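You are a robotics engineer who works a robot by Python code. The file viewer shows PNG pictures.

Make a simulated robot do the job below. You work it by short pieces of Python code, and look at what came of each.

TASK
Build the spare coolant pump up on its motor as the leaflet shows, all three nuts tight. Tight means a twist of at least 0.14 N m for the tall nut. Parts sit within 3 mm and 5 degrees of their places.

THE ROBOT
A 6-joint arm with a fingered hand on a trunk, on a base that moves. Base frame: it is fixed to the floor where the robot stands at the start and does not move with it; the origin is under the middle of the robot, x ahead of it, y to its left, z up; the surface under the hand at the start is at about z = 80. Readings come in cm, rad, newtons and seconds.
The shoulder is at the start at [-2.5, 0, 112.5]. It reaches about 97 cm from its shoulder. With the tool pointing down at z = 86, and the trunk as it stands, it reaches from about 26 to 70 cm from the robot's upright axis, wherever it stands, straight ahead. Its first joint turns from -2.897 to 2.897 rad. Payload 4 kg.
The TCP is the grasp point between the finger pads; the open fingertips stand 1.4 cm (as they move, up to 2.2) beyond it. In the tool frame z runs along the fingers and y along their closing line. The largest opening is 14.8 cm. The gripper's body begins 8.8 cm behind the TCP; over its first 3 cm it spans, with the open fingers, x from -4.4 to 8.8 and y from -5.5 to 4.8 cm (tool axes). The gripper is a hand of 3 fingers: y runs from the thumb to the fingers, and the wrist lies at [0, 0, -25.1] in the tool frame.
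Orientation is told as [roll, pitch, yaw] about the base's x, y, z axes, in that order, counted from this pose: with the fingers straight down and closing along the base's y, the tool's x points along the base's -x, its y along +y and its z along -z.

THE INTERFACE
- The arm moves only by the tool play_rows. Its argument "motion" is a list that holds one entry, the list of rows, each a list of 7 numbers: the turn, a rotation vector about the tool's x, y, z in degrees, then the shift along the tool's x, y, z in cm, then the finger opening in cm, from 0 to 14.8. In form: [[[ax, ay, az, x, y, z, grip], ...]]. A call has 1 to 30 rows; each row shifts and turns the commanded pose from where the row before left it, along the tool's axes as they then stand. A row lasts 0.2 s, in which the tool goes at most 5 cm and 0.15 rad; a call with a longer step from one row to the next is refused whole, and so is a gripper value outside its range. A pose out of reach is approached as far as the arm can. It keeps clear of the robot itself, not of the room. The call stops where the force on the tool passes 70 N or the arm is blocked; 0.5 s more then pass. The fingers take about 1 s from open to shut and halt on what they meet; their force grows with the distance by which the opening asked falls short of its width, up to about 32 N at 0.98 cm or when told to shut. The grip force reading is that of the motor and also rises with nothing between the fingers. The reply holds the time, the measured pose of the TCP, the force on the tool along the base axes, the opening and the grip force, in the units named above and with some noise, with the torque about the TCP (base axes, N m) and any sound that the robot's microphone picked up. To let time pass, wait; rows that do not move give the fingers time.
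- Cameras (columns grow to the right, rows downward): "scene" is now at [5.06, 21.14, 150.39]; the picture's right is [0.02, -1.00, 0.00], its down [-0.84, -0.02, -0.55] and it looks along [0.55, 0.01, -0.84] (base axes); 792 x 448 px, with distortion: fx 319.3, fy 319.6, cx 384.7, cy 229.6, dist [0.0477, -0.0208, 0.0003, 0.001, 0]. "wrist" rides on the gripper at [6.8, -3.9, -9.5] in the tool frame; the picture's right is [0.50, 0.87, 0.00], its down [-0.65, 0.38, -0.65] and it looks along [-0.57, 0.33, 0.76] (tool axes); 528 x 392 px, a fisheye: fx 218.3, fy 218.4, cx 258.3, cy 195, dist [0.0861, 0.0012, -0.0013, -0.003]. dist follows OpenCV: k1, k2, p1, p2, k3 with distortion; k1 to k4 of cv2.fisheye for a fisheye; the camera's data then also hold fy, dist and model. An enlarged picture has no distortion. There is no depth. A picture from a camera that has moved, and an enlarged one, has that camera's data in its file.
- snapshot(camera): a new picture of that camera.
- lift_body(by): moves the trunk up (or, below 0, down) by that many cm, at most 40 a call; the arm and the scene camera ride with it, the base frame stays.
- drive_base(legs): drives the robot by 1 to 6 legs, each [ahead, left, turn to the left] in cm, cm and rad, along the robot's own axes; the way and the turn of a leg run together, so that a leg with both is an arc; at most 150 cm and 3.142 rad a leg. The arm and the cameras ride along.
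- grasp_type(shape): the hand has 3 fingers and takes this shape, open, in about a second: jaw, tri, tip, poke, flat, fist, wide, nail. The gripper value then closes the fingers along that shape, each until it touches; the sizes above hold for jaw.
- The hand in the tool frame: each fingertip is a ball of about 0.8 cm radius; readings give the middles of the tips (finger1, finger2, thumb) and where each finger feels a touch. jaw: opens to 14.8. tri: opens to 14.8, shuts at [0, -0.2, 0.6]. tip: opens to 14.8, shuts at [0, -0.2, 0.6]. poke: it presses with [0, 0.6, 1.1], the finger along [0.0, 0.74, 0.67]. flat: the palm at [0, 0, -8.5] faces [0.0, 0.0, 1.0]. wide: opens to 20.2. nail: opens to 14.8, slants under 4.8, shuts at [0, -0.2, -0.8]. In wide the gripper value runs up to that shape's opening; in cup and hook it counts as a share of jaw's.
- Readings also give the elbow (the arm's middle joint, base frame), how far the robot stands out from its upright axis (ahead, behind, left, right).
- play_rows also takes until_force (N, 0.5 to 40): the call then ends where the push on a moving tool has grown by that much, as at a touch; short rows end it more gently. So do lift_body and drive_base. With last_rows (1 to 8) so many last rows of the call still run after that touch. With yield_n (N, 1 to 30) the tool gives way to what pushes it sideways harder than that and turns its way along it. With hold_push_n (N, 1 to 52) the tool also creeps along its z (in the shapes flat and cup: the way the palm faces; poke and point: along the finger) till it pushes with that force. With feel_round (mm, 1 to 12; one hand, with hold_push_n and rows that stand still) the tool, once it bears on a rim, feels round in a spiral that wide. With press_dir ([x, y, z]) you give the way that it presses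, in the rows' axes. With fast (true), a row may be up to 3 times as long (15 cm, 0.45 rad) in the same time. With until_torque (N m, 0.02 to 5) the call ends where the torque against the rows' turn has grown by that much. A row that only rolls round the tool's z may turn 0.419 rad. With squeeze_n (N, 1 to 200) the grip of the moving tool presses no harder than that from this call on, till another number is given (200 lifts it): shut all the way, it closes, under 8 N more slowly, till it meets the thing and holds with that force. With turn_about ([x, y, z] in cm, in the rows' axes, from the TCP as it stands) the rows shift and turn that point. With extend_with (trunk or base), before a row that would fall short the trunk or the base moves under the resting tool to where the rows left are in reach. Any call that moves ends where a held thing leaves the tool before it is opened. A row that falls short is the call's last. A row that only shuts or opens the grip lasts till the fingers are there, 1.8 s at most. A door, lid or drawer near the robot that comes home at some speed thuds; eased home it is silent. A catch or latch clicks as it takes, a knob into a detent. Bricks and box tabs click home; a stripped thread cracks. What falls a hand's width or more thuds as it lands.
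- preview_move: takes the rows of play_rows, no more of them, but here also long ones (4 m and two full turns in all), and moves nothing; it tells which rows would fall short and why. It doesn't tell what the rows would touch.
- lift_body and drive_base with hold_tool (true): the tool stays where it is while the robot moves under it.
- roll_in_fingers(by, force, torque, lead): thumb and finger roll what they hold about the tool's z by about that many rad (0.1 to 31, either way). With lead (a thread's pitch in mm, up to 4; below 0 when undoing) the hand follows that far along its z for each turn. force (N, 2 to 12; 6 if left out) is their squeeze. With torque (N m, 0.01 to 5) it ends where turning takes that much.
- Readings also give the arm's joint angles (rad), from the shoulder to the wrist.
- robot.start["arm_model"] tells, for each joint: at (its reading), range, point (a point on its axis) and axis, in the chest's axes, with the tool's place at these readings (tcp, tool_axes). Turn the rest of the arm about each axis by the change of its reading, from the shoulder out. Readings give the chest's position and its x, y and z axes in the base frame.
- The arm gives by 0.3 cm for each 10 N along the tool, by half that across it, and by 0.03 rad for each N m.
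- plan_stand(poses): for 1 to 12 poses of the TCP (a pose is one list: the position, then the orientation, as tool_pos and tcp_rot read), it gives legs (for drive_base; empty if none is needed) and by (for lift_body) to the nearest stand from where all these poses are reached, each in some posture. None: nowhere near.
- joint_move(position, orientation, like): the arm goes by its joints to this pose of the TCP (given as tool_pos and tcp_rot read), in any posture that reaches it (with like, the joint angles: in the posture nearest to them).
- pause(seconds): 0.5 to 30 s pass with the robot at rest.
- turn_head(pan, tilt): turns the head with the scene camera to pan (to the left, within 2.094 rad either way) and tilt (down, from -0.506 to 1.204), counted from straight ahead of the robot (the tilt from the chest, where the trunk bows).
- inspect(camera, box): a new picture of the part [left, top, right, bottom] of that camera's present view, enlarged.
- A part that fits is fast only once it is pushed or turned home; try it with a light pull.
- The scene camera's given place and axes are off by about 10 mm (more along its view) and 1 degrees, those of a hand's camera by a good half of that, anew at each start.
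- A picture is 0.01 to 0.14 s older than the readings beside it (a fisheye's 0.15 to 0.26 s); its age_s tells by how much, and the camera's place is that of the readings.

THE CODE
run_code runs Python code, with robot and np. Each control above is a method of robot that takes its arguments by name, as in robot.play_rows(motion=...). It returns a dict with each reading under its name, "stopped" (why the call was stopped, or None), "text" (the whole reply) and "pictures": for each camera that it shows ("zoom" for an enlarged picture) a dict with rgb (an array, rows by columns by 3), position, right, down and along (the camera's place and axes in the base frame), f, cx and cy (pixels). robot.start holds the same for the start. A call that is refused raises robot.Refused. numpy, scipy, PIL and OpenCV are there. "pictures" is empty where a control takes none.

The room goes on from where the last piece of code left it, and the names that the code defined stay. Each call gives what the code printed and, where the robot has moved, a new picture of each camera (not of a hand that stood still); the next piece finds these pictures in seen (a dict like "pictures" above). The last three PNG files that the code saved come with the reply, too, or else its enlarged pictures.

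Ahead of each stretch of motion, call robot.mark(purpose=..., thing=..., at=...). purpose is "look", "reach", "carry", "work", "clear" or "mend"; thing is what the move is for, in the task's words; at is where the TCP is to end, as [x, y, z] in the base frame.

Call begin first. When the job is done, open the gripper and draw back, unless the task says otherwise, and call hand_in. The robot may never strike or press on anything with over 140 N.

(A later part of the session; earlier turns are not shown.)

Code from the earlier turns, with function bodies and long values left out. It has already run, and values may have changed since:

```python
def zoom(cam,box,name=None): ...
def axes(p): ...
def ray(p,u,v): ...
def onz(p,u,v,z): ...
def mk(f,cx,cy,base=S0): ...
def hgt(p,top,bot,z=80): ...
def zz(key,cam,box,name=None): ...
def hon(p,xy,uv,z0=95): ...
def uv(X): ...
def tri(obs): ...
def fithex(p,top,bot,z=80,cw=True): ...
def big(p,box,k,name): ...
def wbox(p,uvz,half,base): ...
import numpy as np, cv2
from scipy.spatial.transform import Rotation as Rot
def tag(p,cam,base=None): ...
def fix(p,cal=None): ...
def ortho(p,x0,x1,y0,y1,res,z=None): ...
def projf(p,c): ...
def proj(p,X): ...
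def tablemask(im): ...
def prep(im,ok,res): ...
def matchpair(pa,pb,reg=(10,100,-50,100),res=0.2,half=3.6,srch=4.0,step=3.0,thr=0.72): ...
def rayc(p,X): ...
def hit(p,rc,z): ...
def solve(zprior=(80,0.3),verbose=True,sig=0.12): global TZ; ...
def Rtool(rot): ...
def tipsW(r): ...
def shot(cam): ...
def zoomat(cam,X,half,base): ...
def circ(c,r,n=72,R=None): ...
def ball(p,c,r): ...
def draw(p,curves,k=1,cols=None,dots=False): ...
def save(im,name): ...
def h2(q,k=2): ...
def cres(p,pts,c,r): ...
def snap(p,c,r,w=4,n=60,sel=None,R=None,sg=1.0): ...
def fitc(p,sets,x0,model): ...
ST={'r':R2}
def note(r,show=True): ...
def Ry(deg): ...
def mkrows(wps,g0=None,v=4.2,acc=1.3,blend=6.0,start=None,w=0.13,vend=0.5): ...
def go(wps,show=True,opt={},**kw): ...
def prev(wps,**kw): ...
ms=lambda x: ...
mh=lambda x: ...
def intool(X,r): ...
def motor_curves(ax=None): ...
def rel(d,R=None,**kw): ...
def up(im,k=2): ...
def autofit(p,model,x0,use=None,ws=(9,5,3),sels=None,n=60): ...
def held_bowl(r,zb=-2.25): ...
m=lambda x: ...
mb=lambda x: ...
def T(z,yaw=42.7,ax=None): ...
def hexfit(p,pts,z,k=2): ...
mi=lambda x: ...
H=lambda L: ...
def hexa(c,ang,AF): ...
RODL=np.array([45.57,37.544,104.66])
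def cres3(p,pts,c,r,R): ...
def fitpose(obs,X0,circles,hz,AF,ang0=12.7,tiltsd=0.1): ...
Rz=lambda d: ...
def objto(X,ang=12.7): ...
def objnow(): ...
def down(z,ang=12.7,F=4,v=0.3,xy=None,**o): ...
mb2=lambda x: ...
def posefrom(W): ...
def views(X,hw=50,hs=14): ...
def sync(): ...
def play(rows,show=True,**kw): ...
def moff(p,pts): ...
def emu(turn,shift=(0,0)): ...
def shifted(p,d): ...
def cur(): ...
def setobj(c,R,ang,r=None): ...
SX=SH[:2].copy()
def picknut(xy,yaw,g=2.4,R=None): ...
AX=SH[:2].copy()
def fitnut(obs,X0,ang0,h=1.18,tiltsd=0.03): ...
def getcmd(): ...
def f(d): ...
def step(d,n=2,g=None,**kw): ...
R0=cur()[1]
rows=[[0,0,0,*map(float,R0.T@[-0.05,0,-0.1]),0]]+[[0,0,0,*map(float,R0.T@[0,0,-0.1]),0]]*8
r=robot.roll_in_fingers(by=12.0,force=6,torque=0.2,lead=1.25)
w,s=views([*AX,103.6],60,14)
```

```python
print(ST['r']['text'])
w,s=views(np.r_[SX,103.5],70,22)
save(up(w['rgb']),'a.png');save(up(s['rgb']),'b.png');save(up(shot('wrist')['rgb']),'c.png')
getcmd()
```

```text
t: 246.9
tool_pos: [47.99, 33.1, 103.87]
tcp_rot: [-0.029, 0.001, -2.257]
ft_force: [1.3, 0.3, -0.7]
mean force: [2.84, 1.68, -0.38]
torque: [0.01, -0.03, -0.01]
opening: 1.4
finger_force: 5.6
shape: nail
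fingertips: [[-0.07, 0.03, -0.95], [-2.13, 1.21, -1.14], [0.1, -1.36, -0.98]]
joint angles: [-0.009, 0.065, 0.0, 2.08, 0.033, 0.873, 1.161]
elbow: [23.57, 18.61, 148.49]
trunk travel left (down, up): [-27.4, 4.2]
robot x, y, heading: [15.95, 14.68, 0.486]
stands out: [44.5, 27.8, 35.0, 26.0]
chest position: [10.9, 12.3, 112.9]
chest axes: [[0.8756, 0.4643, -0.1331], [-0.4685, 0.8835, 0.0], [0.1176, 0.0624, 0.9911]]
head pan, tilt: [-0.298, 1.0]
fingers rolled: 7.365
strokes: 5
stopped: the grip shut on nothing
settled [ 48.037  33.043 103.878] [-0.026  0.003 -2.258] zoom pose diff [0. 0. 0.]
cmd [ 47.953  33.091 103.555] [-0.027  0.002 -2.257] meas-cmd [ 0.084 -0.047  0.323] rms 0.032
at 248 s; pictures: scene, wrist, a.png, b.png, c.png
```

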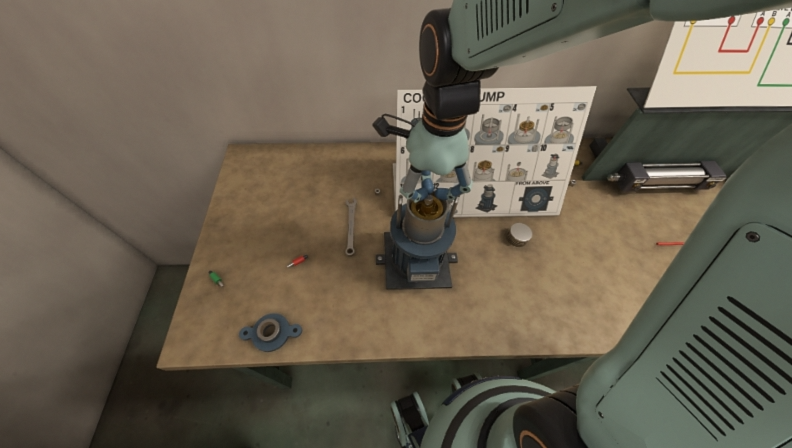

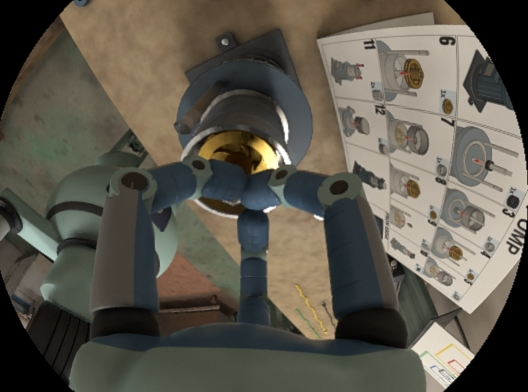

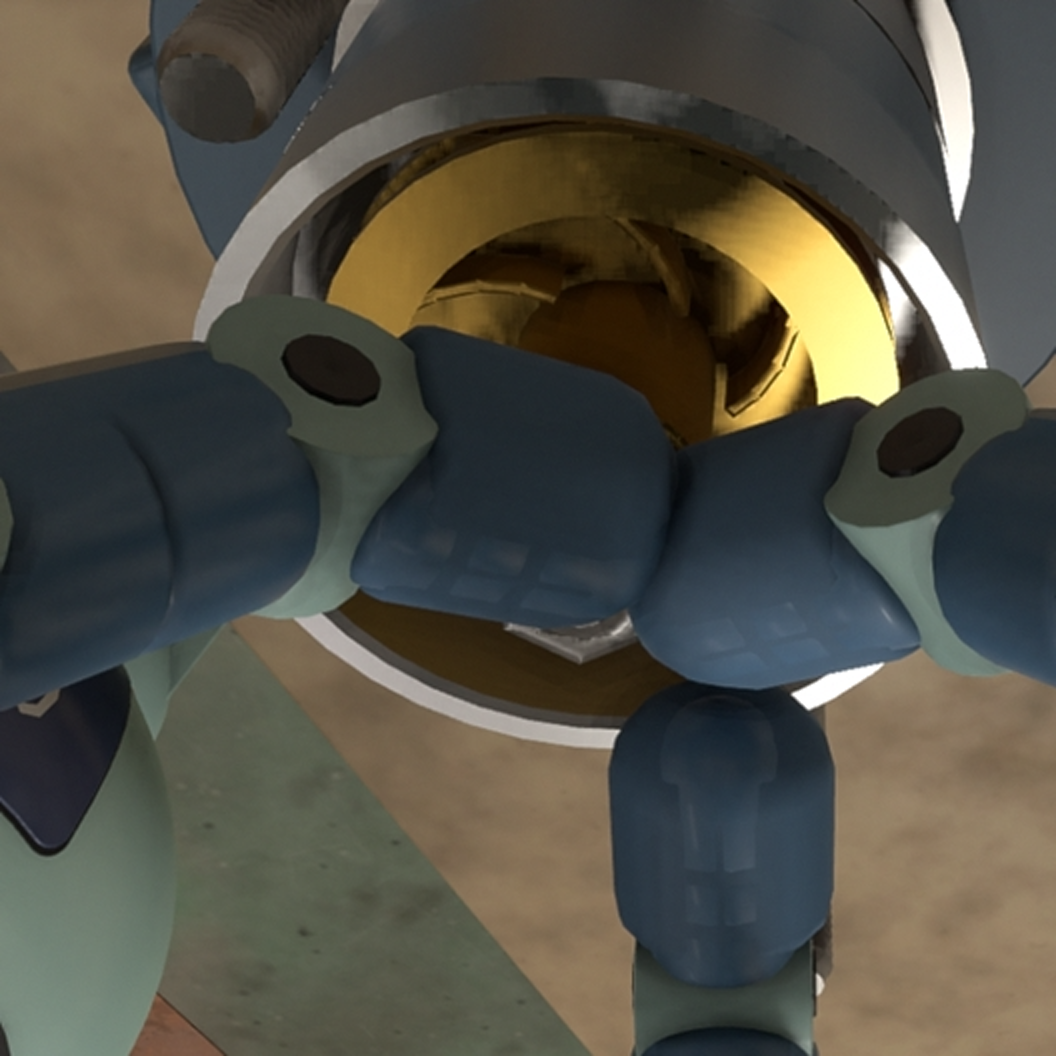

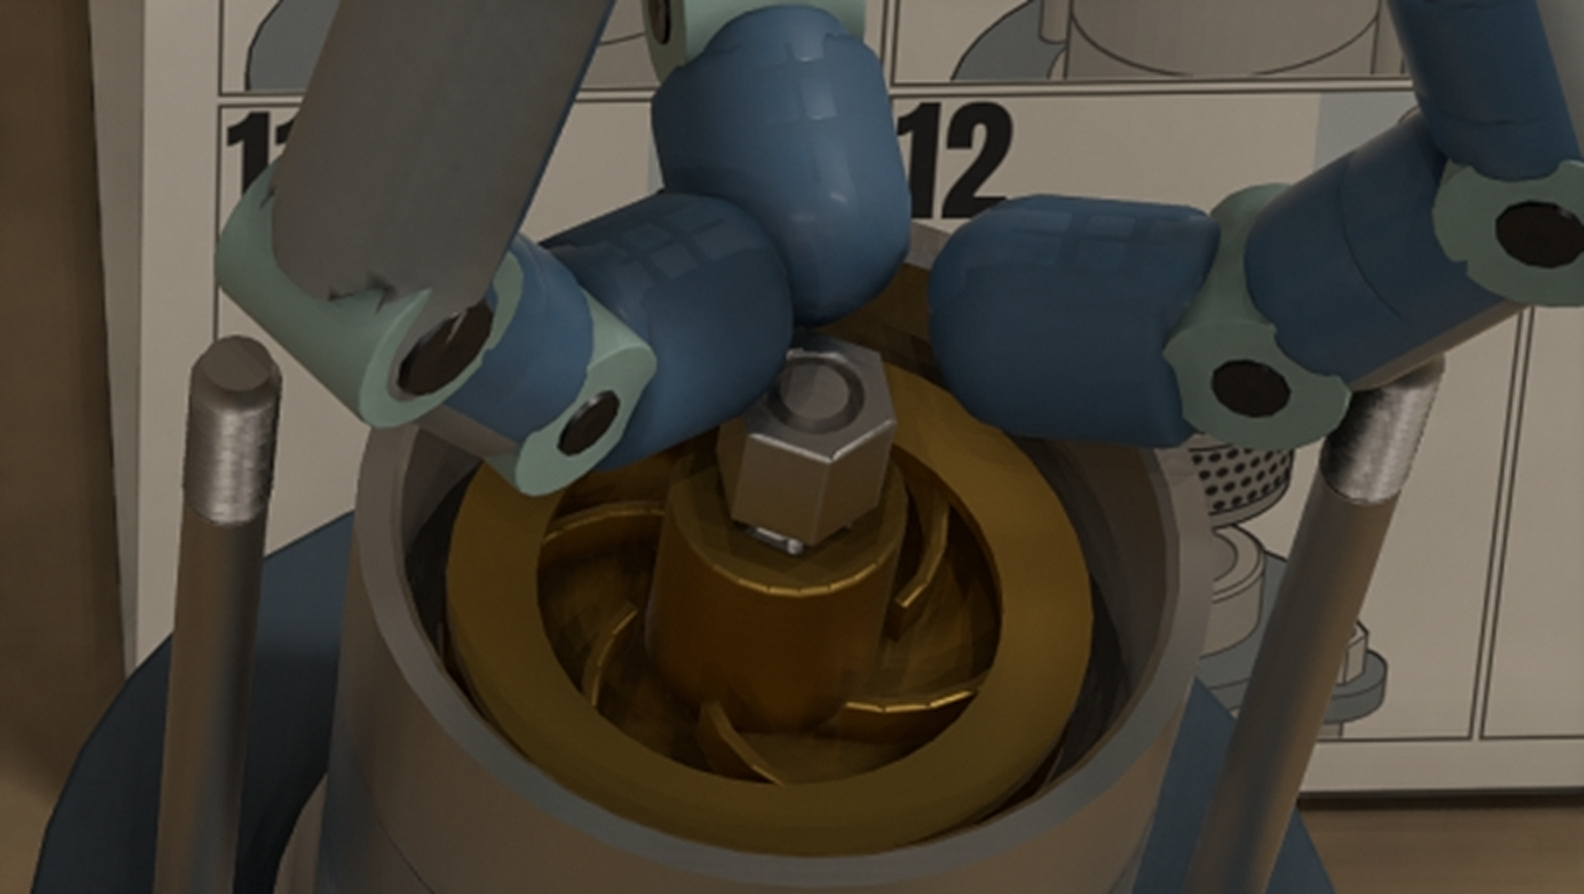

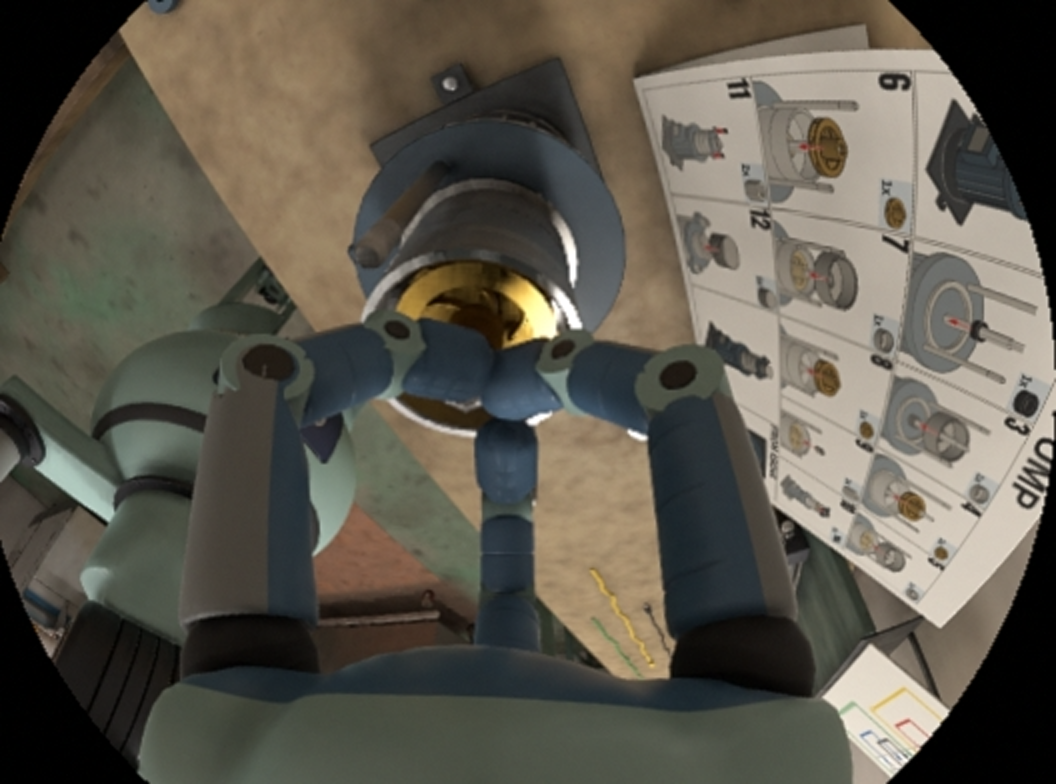

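```python
print(robot.start['arm_model'])
d=moff(s,[(RODL,(236,368))])
ob=[(s,{'top':[(828,461),(894,424),(882,352),(745,432)],'c':(817,393),'edge':[(735,515),(808,546),(878,512)]})]
c,R,a,ims=fitnut(ob,np.r_[SX,102.9],12.7,tiltsd=0.003)
im=draw(s,[circ(np.r_[c[:2],102.66],1.1),circ(np.r_[c[:2],102.25],3.7)],k=2)
save(ims[0],'a.png')
print(onz(s,h2((817,393)),104.08),onz(s,h2((236,368)),104.66))
```

```text
{'at': [0.33109, -0.00157, 0.0, 1.59296, 0.04398, 1.42367, -1.90555], 'range': [[-2.86234, 2.86234], [-1.46608, 2.05949], [0.0, 0.0], [0.03491, 2.56563], [-2.86234, 2.86234], [-2.00713, 2.00713], [-3.00197, 3.00197]], 'point': [[3.0, 0.0, -16.75], [3.0, 0.0, 0.0], [2.98, 0.01, 11.23], [6.54, -1.22, 37.45], [17.07, -4.84, 41.02], [39.29, -12.47, 40.53], [40.23, -12.47, 33.6]], 'axis': [[0.0, 0.0, -1.0], [0.325, 0.9457, 0.0], [0.0, 0.0, 0.0], [0.325, 0.9457, 0.0], [0.9455, -0.325, -0.0207], [0.3256, 0.9445, 0.0439], [0.1335, 0.0, -0.9911]], 'slides': [False, False, False, False, False, False, False], 'tcp': [42.64, -12.47, 15.69], 'tool_axes': [[-0.9911, -0.0001, -0.1335], [-0.0001, 1.0, 0.0], [0.1335, 0.0, -0.9911]]}
motor offset [-0.023 -0.051 -0.022] res [0. 0.]
nut base [ 46.612  32.615 103.033] top [ 46.612  32.615 104.213] tilt [-0.01   0.018] ang 15.3 res 0.68
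Traceback (most recent call last):
  File "code96", line 7, in <module>
    print(onz(s,h2((817,393)),104.08),onz(s,h2((236,368)),104.66))
          ~~~^^^^^^^^^^^^^^^^^^^^^^^^
TypeError: onz() missing 1 required positional argument: 'z'
at 248 s; pictures: a.png
```

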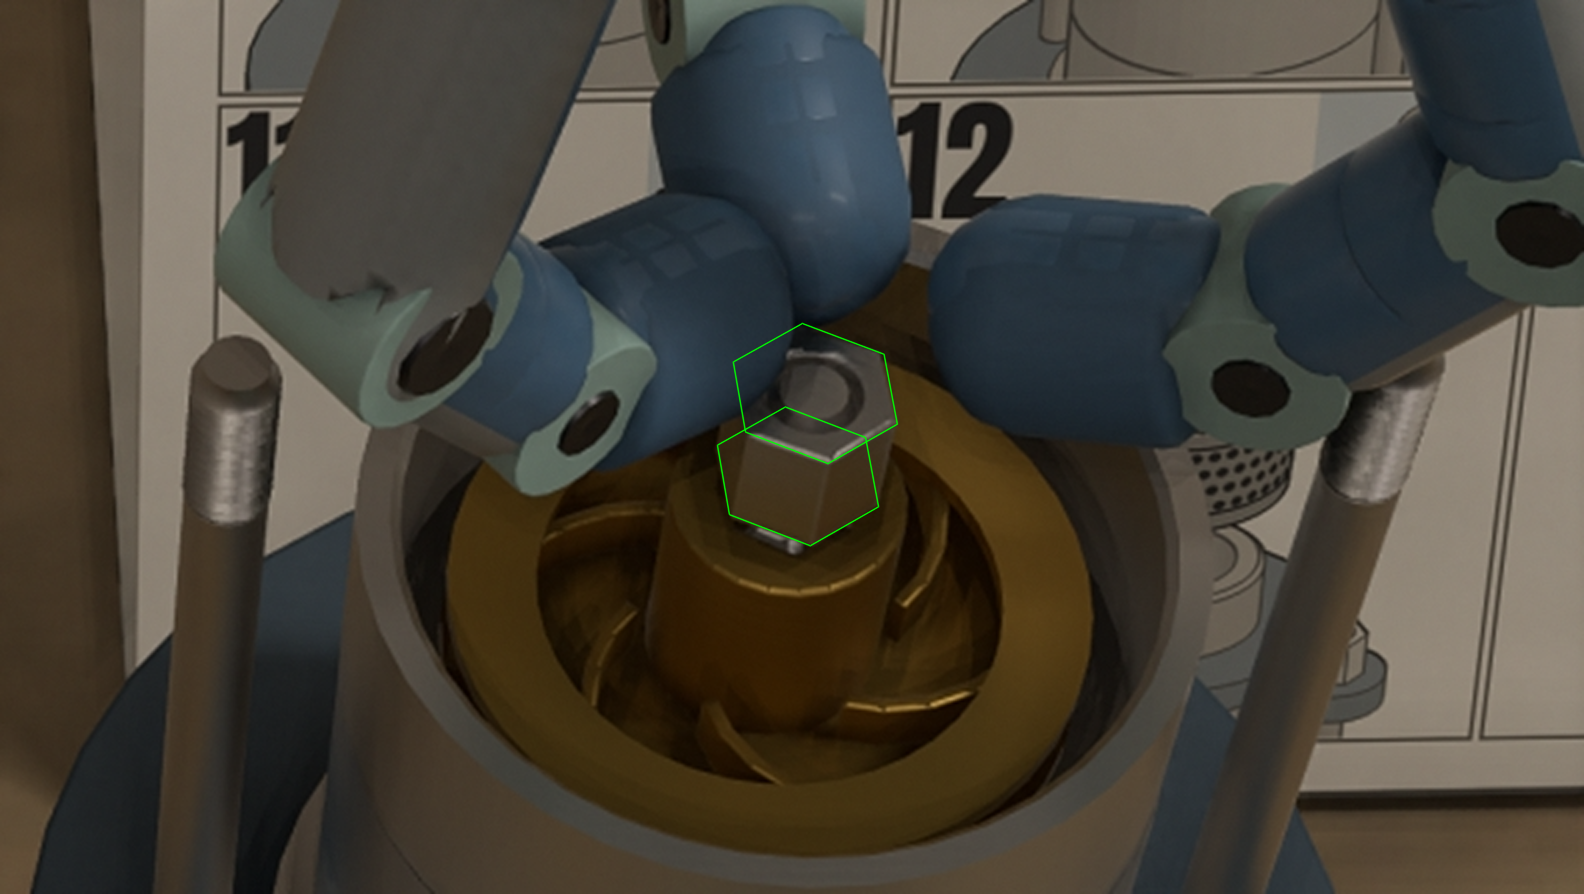

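```python
def rowsfrom(seq,start):
    pp,Rp=start;rows=[]
    for p,R,g in seq:
        p=np.array(p,float)
        rows.append([round(float(x),4) for x in [*np.degrees(Rot.from_matrix(Rp.T@R).as_rotvec()),*(Rp.T@(p-pp)),g]]);pp,Rp=p,R
    return rows
def ease(total,vmax,acc):
    """cumulative values of an eased move"""
    D=abs(total);N=1
    while True:
        st=np.minimum(np.minimum(acc*(np.arange(N)+0.8),acc*(np.arange(N)[::-1]+0.8)),vmax)
        if st.sum()>=D: break
        N+=1
    return np.cumsum(st)/st.sum()*total
ST['g']=0.0
p0,R0=getcmd()
y0=np.degrees(-2.257)
seq=[(p0+[0,0,0.5],R0,0.5),(p0+[-0.1,-0.05,1.5],Ry(y0),1.5),(p0+[-0.4,-0.15,2.7],Ry(y0+6),2.6)]
ys=y0+6+ease(75.3-y0-6,23.5,12)
pA=seq[-1][0];pB=np.r_[SX,107.7]
for i,y in enumerate(ys):
    f=min(1,(i+1)/4);seq.append((pA+(pB-pA)*f,Ry(y),2.6))
rows=rowsfrom(seq,(p0,R0));print(len(rows));print(robot.preview_move(motion=[rows])['text'][:600])
robot.mark(purpose='mend',thing='tall nut on the shaft',at=[float(x) for x in pB])
try:
    r=play(rows)
except robot.Refused as e: print('REF',e)
```

```text
cmd [ 47.953  33.091 103.555] [-0.027  0.002 -2.257] meas-cmd [ 0.084 -0.047  0.323] rms 0.032
13
every row is in reach
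fingertips at the last pose, as now bent (base frame): [[46.4, 32.7, 108.7], [46.1, 34.6, 108.8], [47.6, 32.4, 108.7]]
REF row 4 steps farther than a row can; nothing moved
at 248 s; pictures: scene, wrist
```

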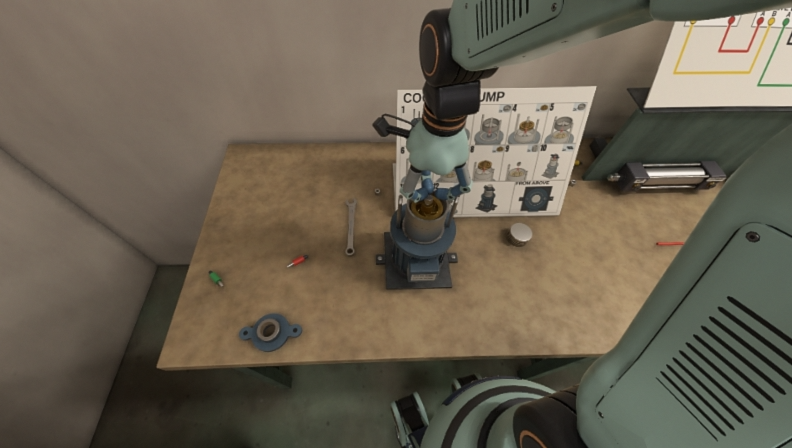

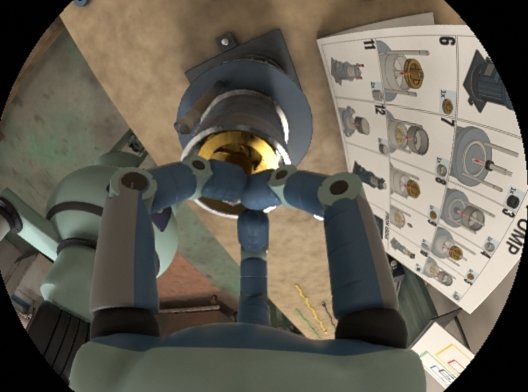

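```python
seq=[(p0+[0,0,0.5],R0,0.5),(p0+[-0.1,-0.05,1.5],Ry(y0),1.5),(p0+[-0.6,-0.2,2.9],Ry(y0+5),2.6),(pB,Ry(y0+13.4),2.6)]
ys=y0+13.4+ease(75.3-y0-13.4,23.5,18)
for y in ys: seq.append((pB,Ry(y),2.6))
rows=rowsfrom(seq,(p0,R0));print(len(rows))
r=play(rows)
if not r['stopped']:
    r=note(robot.grasp_type(shape='tip'));ST['g']=14.8
```

```text
13
t: 250.9 | tool_pos: [46.55, 32.63, 107.95] | tcp_rot: [-0.001, -0.004, 1.316] | ft_force: [-0.3, -0.9, 0.6] | torque: [0.0, 0.0, 0.0] | opening: 2.55 | finger_force: 0.1 | fingertips: [[1.77, 0.97, -0.83], [-1.78, 1.02, -0.73], [-0.03, -2.18, -0.8]] | joint angles: [-0.035, -0.037, 0.0, 2.072, -0.003, 0.969, -2.363] | joints allow a turn about the tool's z of: [5.236, -0.524]
   pic pose [ 46.576  32.642 107.921] [-0.001 -0.003  1.317]
t: 251.8 | tool_pos: [46.58, 32.64, 107.93] | tcp_rot: [0.003, -0.005, 1.315] | ft_force: [-0.4, 0.0, -0.4] | torque: [-0.01, 0.0, -0.02] | opening: 14.48 | finger_force: 0.0 | fingertips: [[7.02, 4.01, 0.74], [-7.01, 4.0, 0.73], [0.08, -8.0, 0.8]] | joint angles: [-0.035, -0.035, 0.0, 2.072, -0.002, 0.97, -2.361]
at 252 s; pictures: scene, wrist
```

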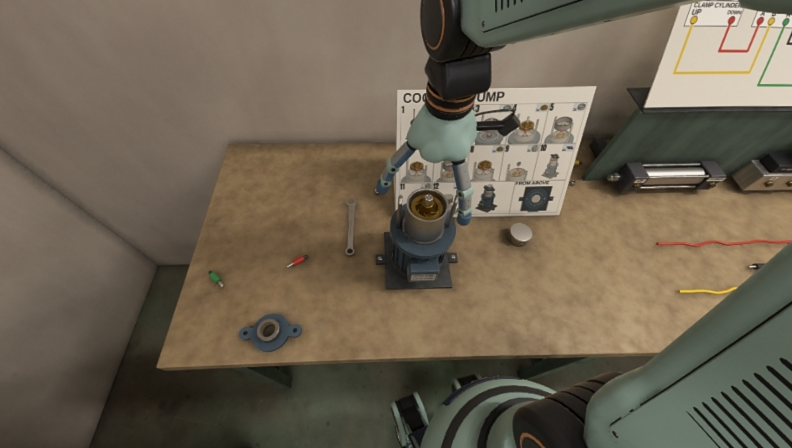

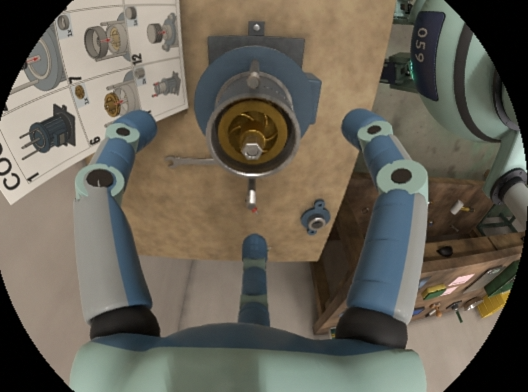

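```python
Rn=Ry(75.3)
robot.mark(purpose='reach',thing='tall nut on the shaft',at=[float(SX[0]),float(SX[1]),104.3])
seq=[(pB,Rn,9),(pB,Rn,4),(pB-[0,0,0.2],Rn,2.4),(pB-[0,0,0.7],Rn,2.4),(pB-[0,0,1.4],Rn,2.4),(pB-[0,0,2.0],Rn,2.4),(pB-[0,0,2.3],Rn,2.4)]
r=play(rowsfrom(seq,(pB,Rn)));CMD=(pB-[0,0,2.3],Rn)
w,s=views(np.r_[SX,104.3],80,22)
save(up(w['rgb']),'a.png');save(up(s['rgb']),'b.png')
```

```text
t: 255.7 | tool_pos: [46.5, 32.63, 105.77] | tcp_rot: [0.003, -0.005, 1.315] | ft_force: [-0.1, -0.7, -0.2] | torque: [0.01, 0.0, 0.01] | opening: 2.6 | finger_force: 0.1 | fingertips: [[1.66, 1.03, 0.49], [-1.7, 0.88, 0.51], [-0.05, -1.94, 0.57]] | joint angles: [-0.031, -0.003, 0.0, 2.107, -0.002, 0.904, -2.365] | joints allow a turn about the tool's z of: [5.236, -0.524]
   pic pose [ 46.62   32.651 105.661] [ 0.002 -0.002  1.315]
settled [ 46.62   32.651 105.661] [ 0.002 -0.002  1.315] zoom pose diff [0. 0. 0.]
at 256 s; pictures: scene, wrist, a.png, b.png
```

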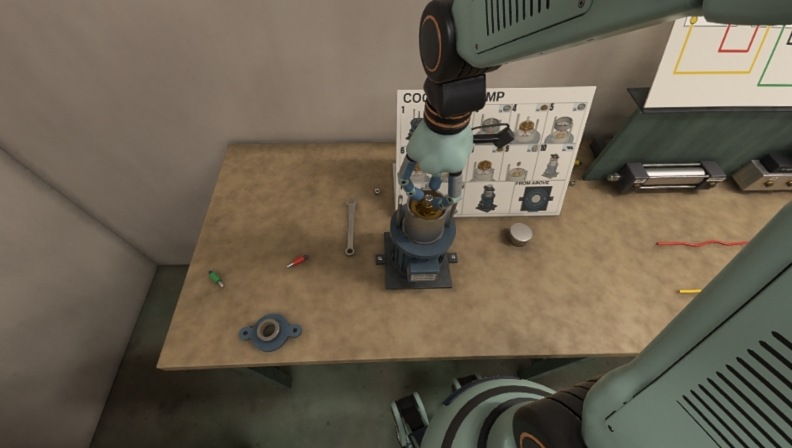

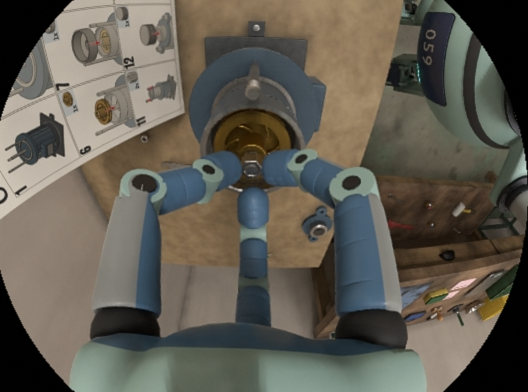

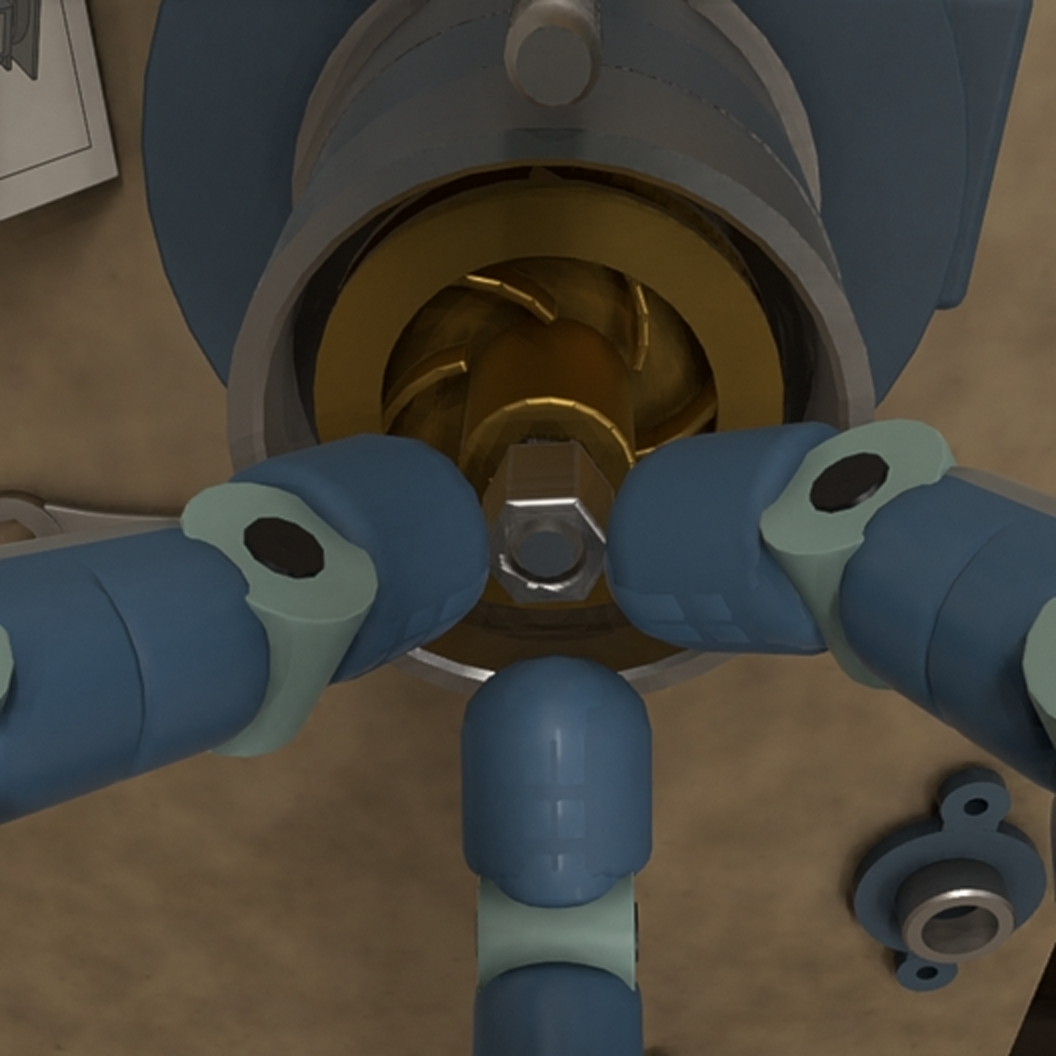

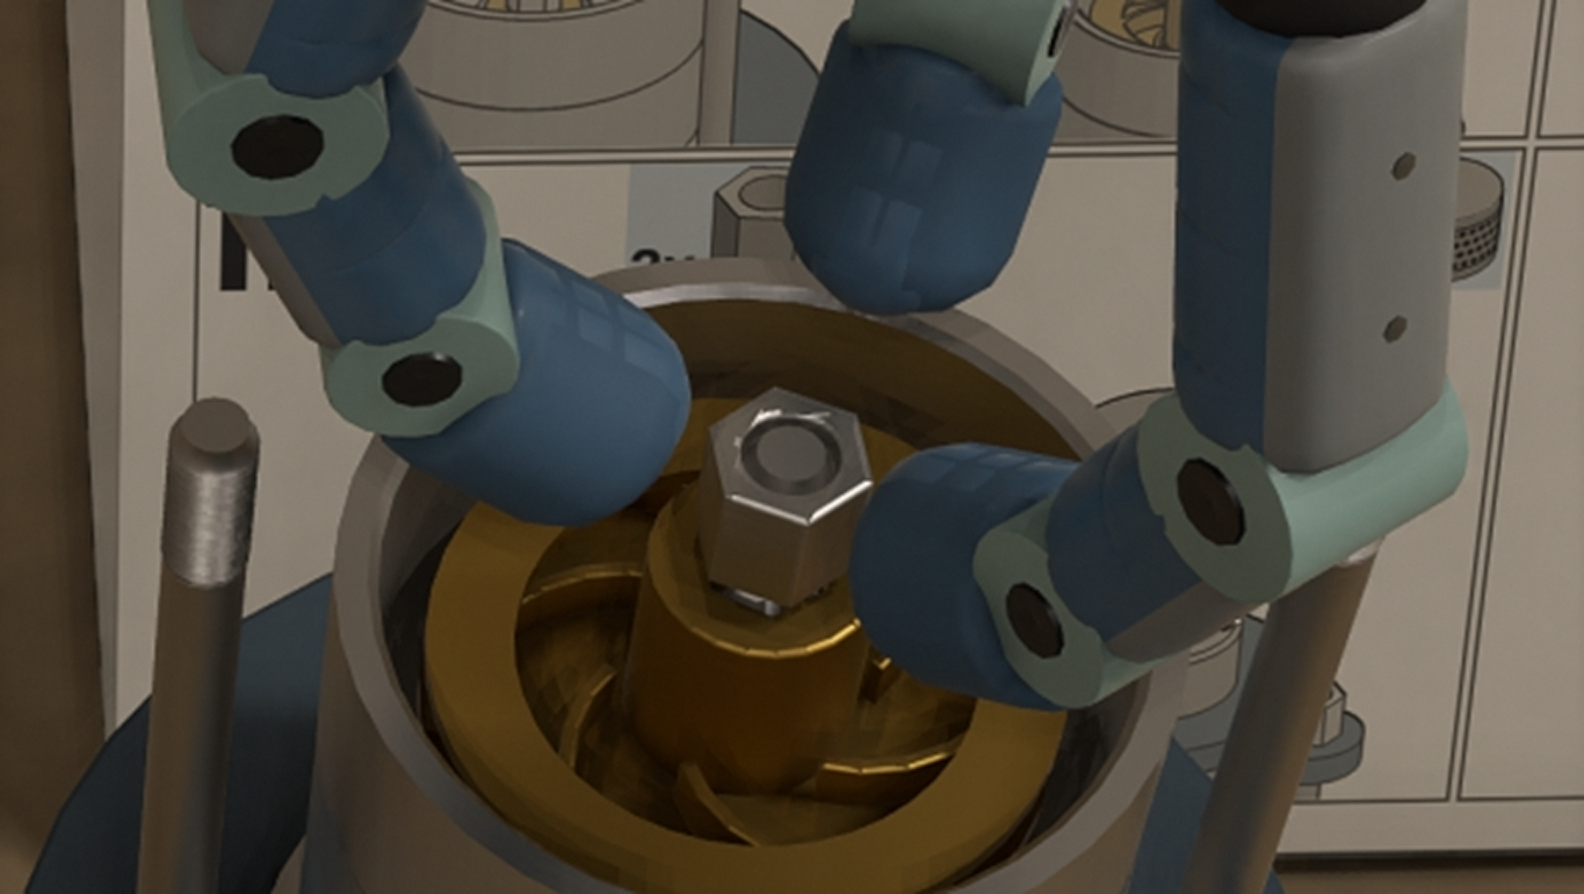

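```python
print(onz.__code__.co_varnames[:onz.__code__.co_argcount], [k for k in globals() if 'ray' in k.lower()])
pt,Rt=np.array(ST['r']['tool_pos']),Rtool(ST['r']['tcp_rot'])
def onplane(p,px,X0,nrm):
    A=onz(p,*px,100.);C=np.array(p['position']);d=A-C;return C+d*((np.array(X0)-C)@nrm)/(d@nrm)
for ang,pts in [(105.3,[(422,380),(277,146)]),(225.3,[(1035,620),(1210,500)])]:
    e=np.array([np.cos(np.radians(ang)),np.sin(np.radians(ang)),0]);nn=np.array([-e[1],e[0],0])
    if nn@(np.array(s['position'])-pt)<0: nn=-nn
    for q in pts:
        X=onplane(s,h2(q),pt+nn*0.85,nn);print(ang,'r',((X-pt)@e).round(2),'z rel TCP',(X-pt)[2].round(2))
ob=[(w,{'top':[(507,502),(578,501),(610,545),(573,596),(522,596)],'c':(546,549),'edge':[(515,442),(578,442)]})]
c,R,a,ims=fitnut(ob,np.r_[SX,102.9],15,tiltsd=0.003)
print('in tool',Rt.T@(c+[0,0,1.18]-pt))
ob2=[(s,{'top':[(807,522),(873,482),(858,416),(777,388),(709,426),(722,497)],'c':(790,455),'edge':[(711,580),(790,608),(845,575)]})]
c2,R2,a2,ims2=fitnut(ob+ob2,np.r_[SX,102.9],15,tiltsd=0.003)
print('in tool',Rt.T@(c2+[0,0,1.18]-pt))
save(ims2[0],'a.png');save(ims2[1],'b.png')
```

```text
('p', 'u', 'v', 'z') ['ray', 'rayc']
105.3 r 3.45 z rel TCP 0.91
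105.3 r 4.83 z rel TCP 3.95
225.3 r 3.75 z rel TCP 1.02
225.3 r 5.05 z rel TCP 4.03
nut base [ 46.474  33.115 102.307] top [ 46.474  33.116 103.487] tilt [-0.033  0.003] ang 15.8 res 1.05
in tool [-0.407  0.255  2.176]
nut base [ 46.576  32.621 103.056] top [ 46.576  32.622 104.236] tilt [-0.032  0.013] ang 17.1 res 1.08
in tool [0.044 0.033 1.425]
at 256 s; pictures: a.png, b.png
```

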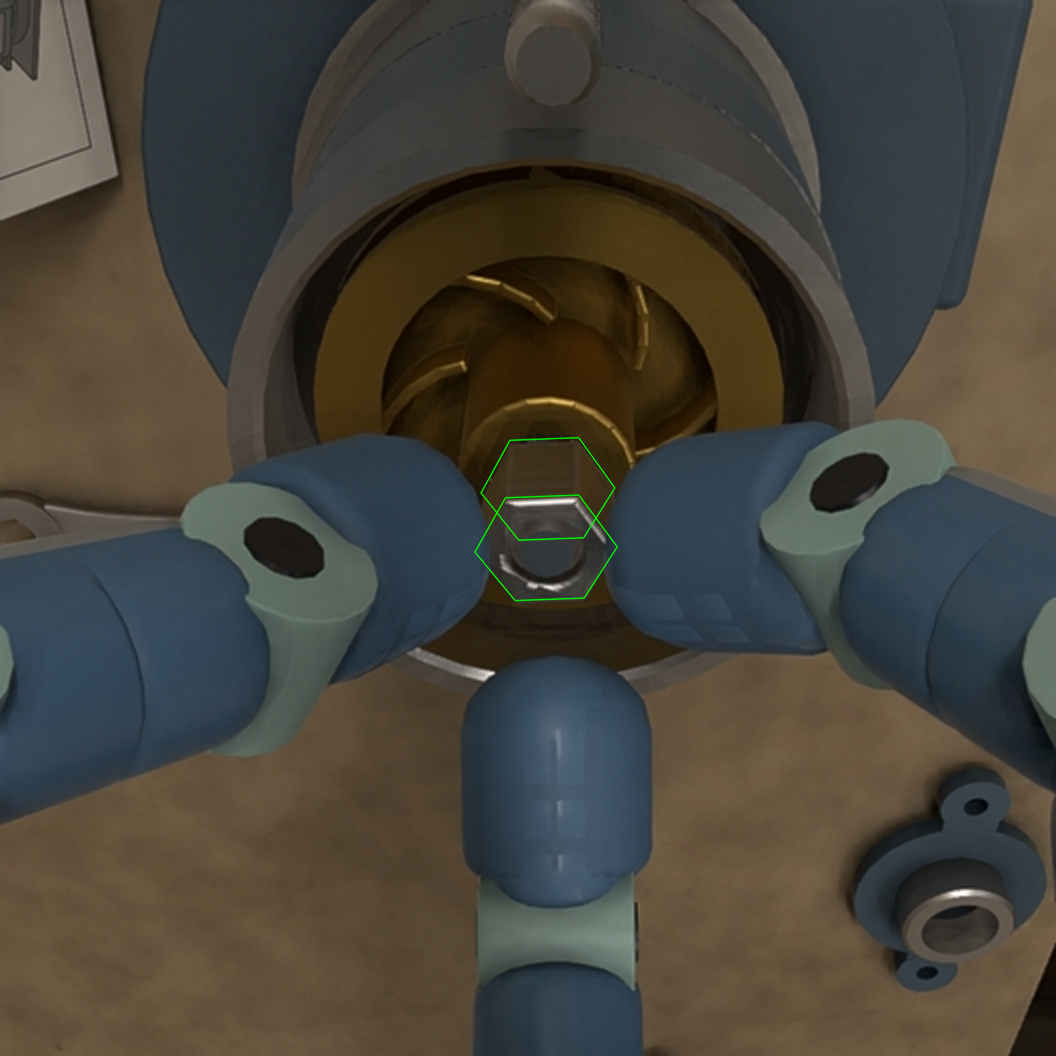

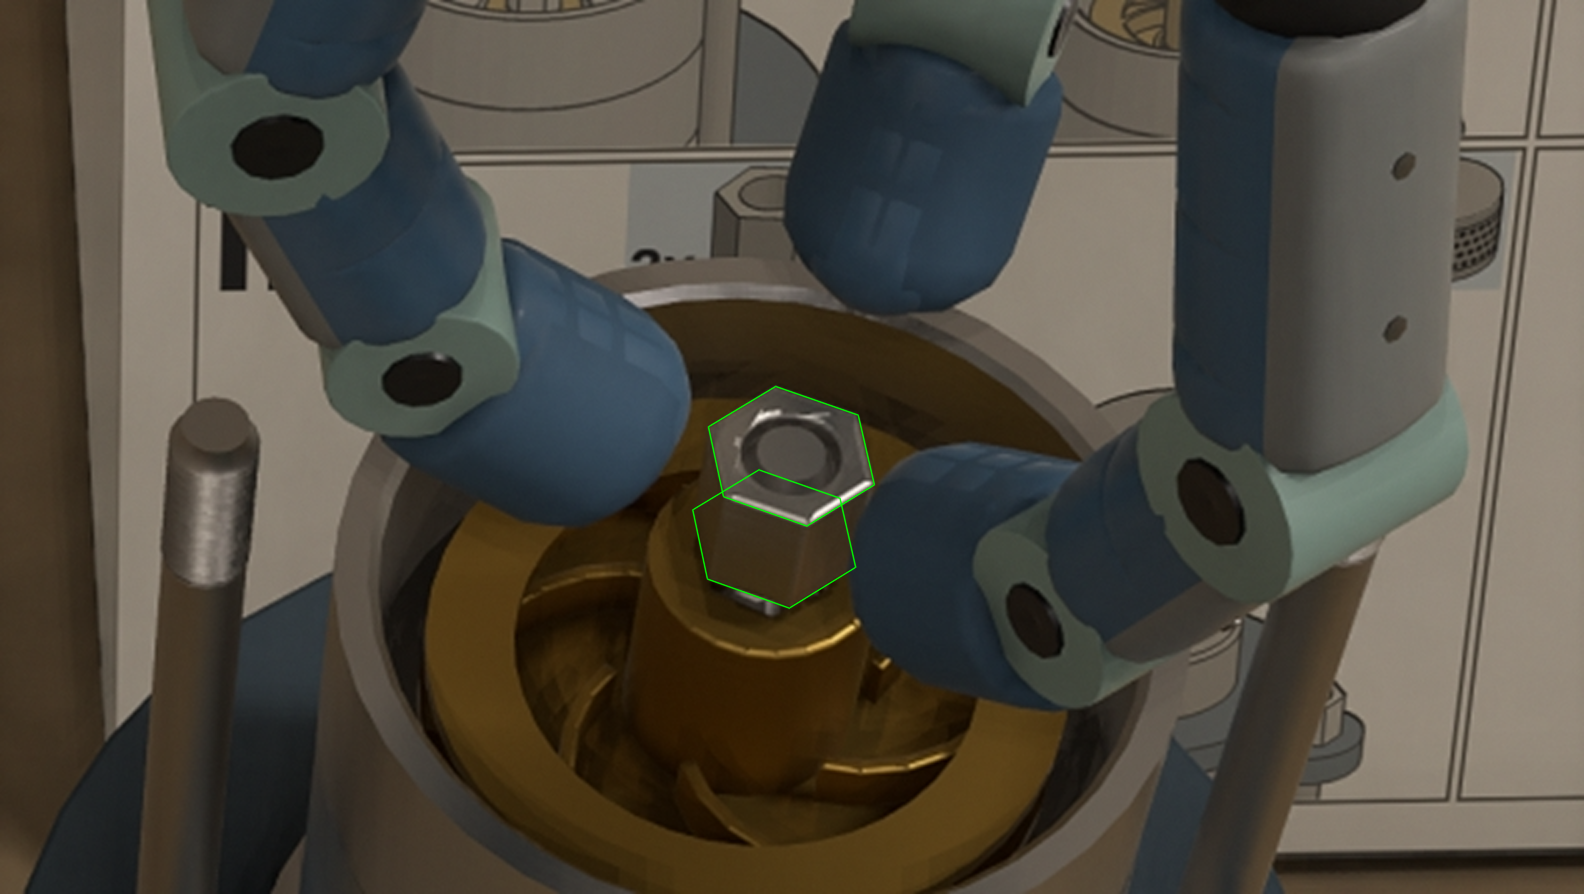

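```python
r=play([[0,0,0,0.02,0.02,0.5,2.4],[0,0,0,0.02,0.01,0.5,2.4],[0,0,0,0,0,0.3,2.4]],until_force=4)
if not r['stopped']:
    r=play([[0,0,0,0,0,0,0.0]]*2,squeeze_n=12)
print(r['text'])
w,s=views(np.r_[SX,103.8],70,20)
save(up(w['rgb']),'a.png');save(up(s['rgb']),'b.png')
```

```text
t: 256.7 | tool_pos: [46.59, 32.45, 104.21] | tcp_rot: [0.003, -0.003, 1.315] | ft_force: [0.5, 0.1, 0.3] | torque: [-0.01, -0.01, -0.01] | opening: 2.37 | finger_force: 0.0 | fingertips: [[1.62, 1.03, 0.68], [-1.67, 0.97, 0.57], [0.01, -2.05, 0.67]] | joint angles: [-0.03, 0.016, 0.0, 2.129, -0.002, 0.864, -2.368] | joints allow a turn about the tool's z of: [5.236, -0.524]
   pic pose [ 46.527  32.446 104.302] [ 0.001 -0.001  1.316]
t: 258.0 | tool_pos: [46.62, 32.47, 104.19] | tcp_rot: [0.003, -0.005, 1.315] | ft_force: [1.3, 1.0, 0.0] | mean force: [0.34, 0.01, 0.25] | torque: [0.04, 0.02, 0.01] | opening: 0.73 | finger_force: 8.7 | fingertips: [[0.85, 0.49, 0.66], [-1.16, 0.66, 0.6], [0.02, -1.18, 0.61]] | touch: [[0.37, 0.24, 0.57], [-0.69, 0.34, 0.56], [-0.03, -0.75, 0.65]] | joint angles: [-0.03, 0.016, 0.0, 2.129, -0.002, 0.862, -2.368] | joints allow a turn about the tool's z of: [5.236, -0.524]
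   pic pose [ 46.551  32.45  104.274] [ 0.001 -0.002  1.316]
t: 258.0
tool_pos: [46.62, 32.47, 104.19]
tcp_rot: [0.003, -0.005, 1.315]
ft_force: [1.3, 1.0, 0.0]
mean force: [0.34, 0.01, 0.25]
torque: [0.04, 0.02, 0.01]
opening: 0.73
finger_force: 8.7
shape: tip
fingertips: [[0.85, 0.49, 0.66], [-1.16, 0.66, 0.6], [0.02, -1.18, 0.61]]
touch: [[0.37, 0.24, 0.57], [-0.69, 0.34, 0.56], [-0.03, -0.75, 0.65]]
joint angles: [-0.03, 0.016, 0.0, 2.129, -0.002, 0.862, -2.368]
elbow: [21.68, 18.36, 148.92]
joints allow a turn about the tool's z of: [5.236, -0.524]
trunk travel left (down, up): [-27.4, 4.2]
robot x, y, heading: [15.95, 14.68, 0.486]
stands out: [40.8, 27.8, 35.0, 26.0]
chest position: [10.89, 12.3, 112.9]
chest axes: [[0.8756, 0.4643, -0.133], [-0.4685, 0.8835, 0.0], [0.1175, 0.0623, 0.9911]]
head pan, tilt: [-0.298, 1.0]
settled [ 46.551  32.45  104.274] [ 0.001 -0.002  1.316] zoom pose diff [0. 0. 0.]
at 258 s; pictures: scene, wrist, a.png, b.png
```

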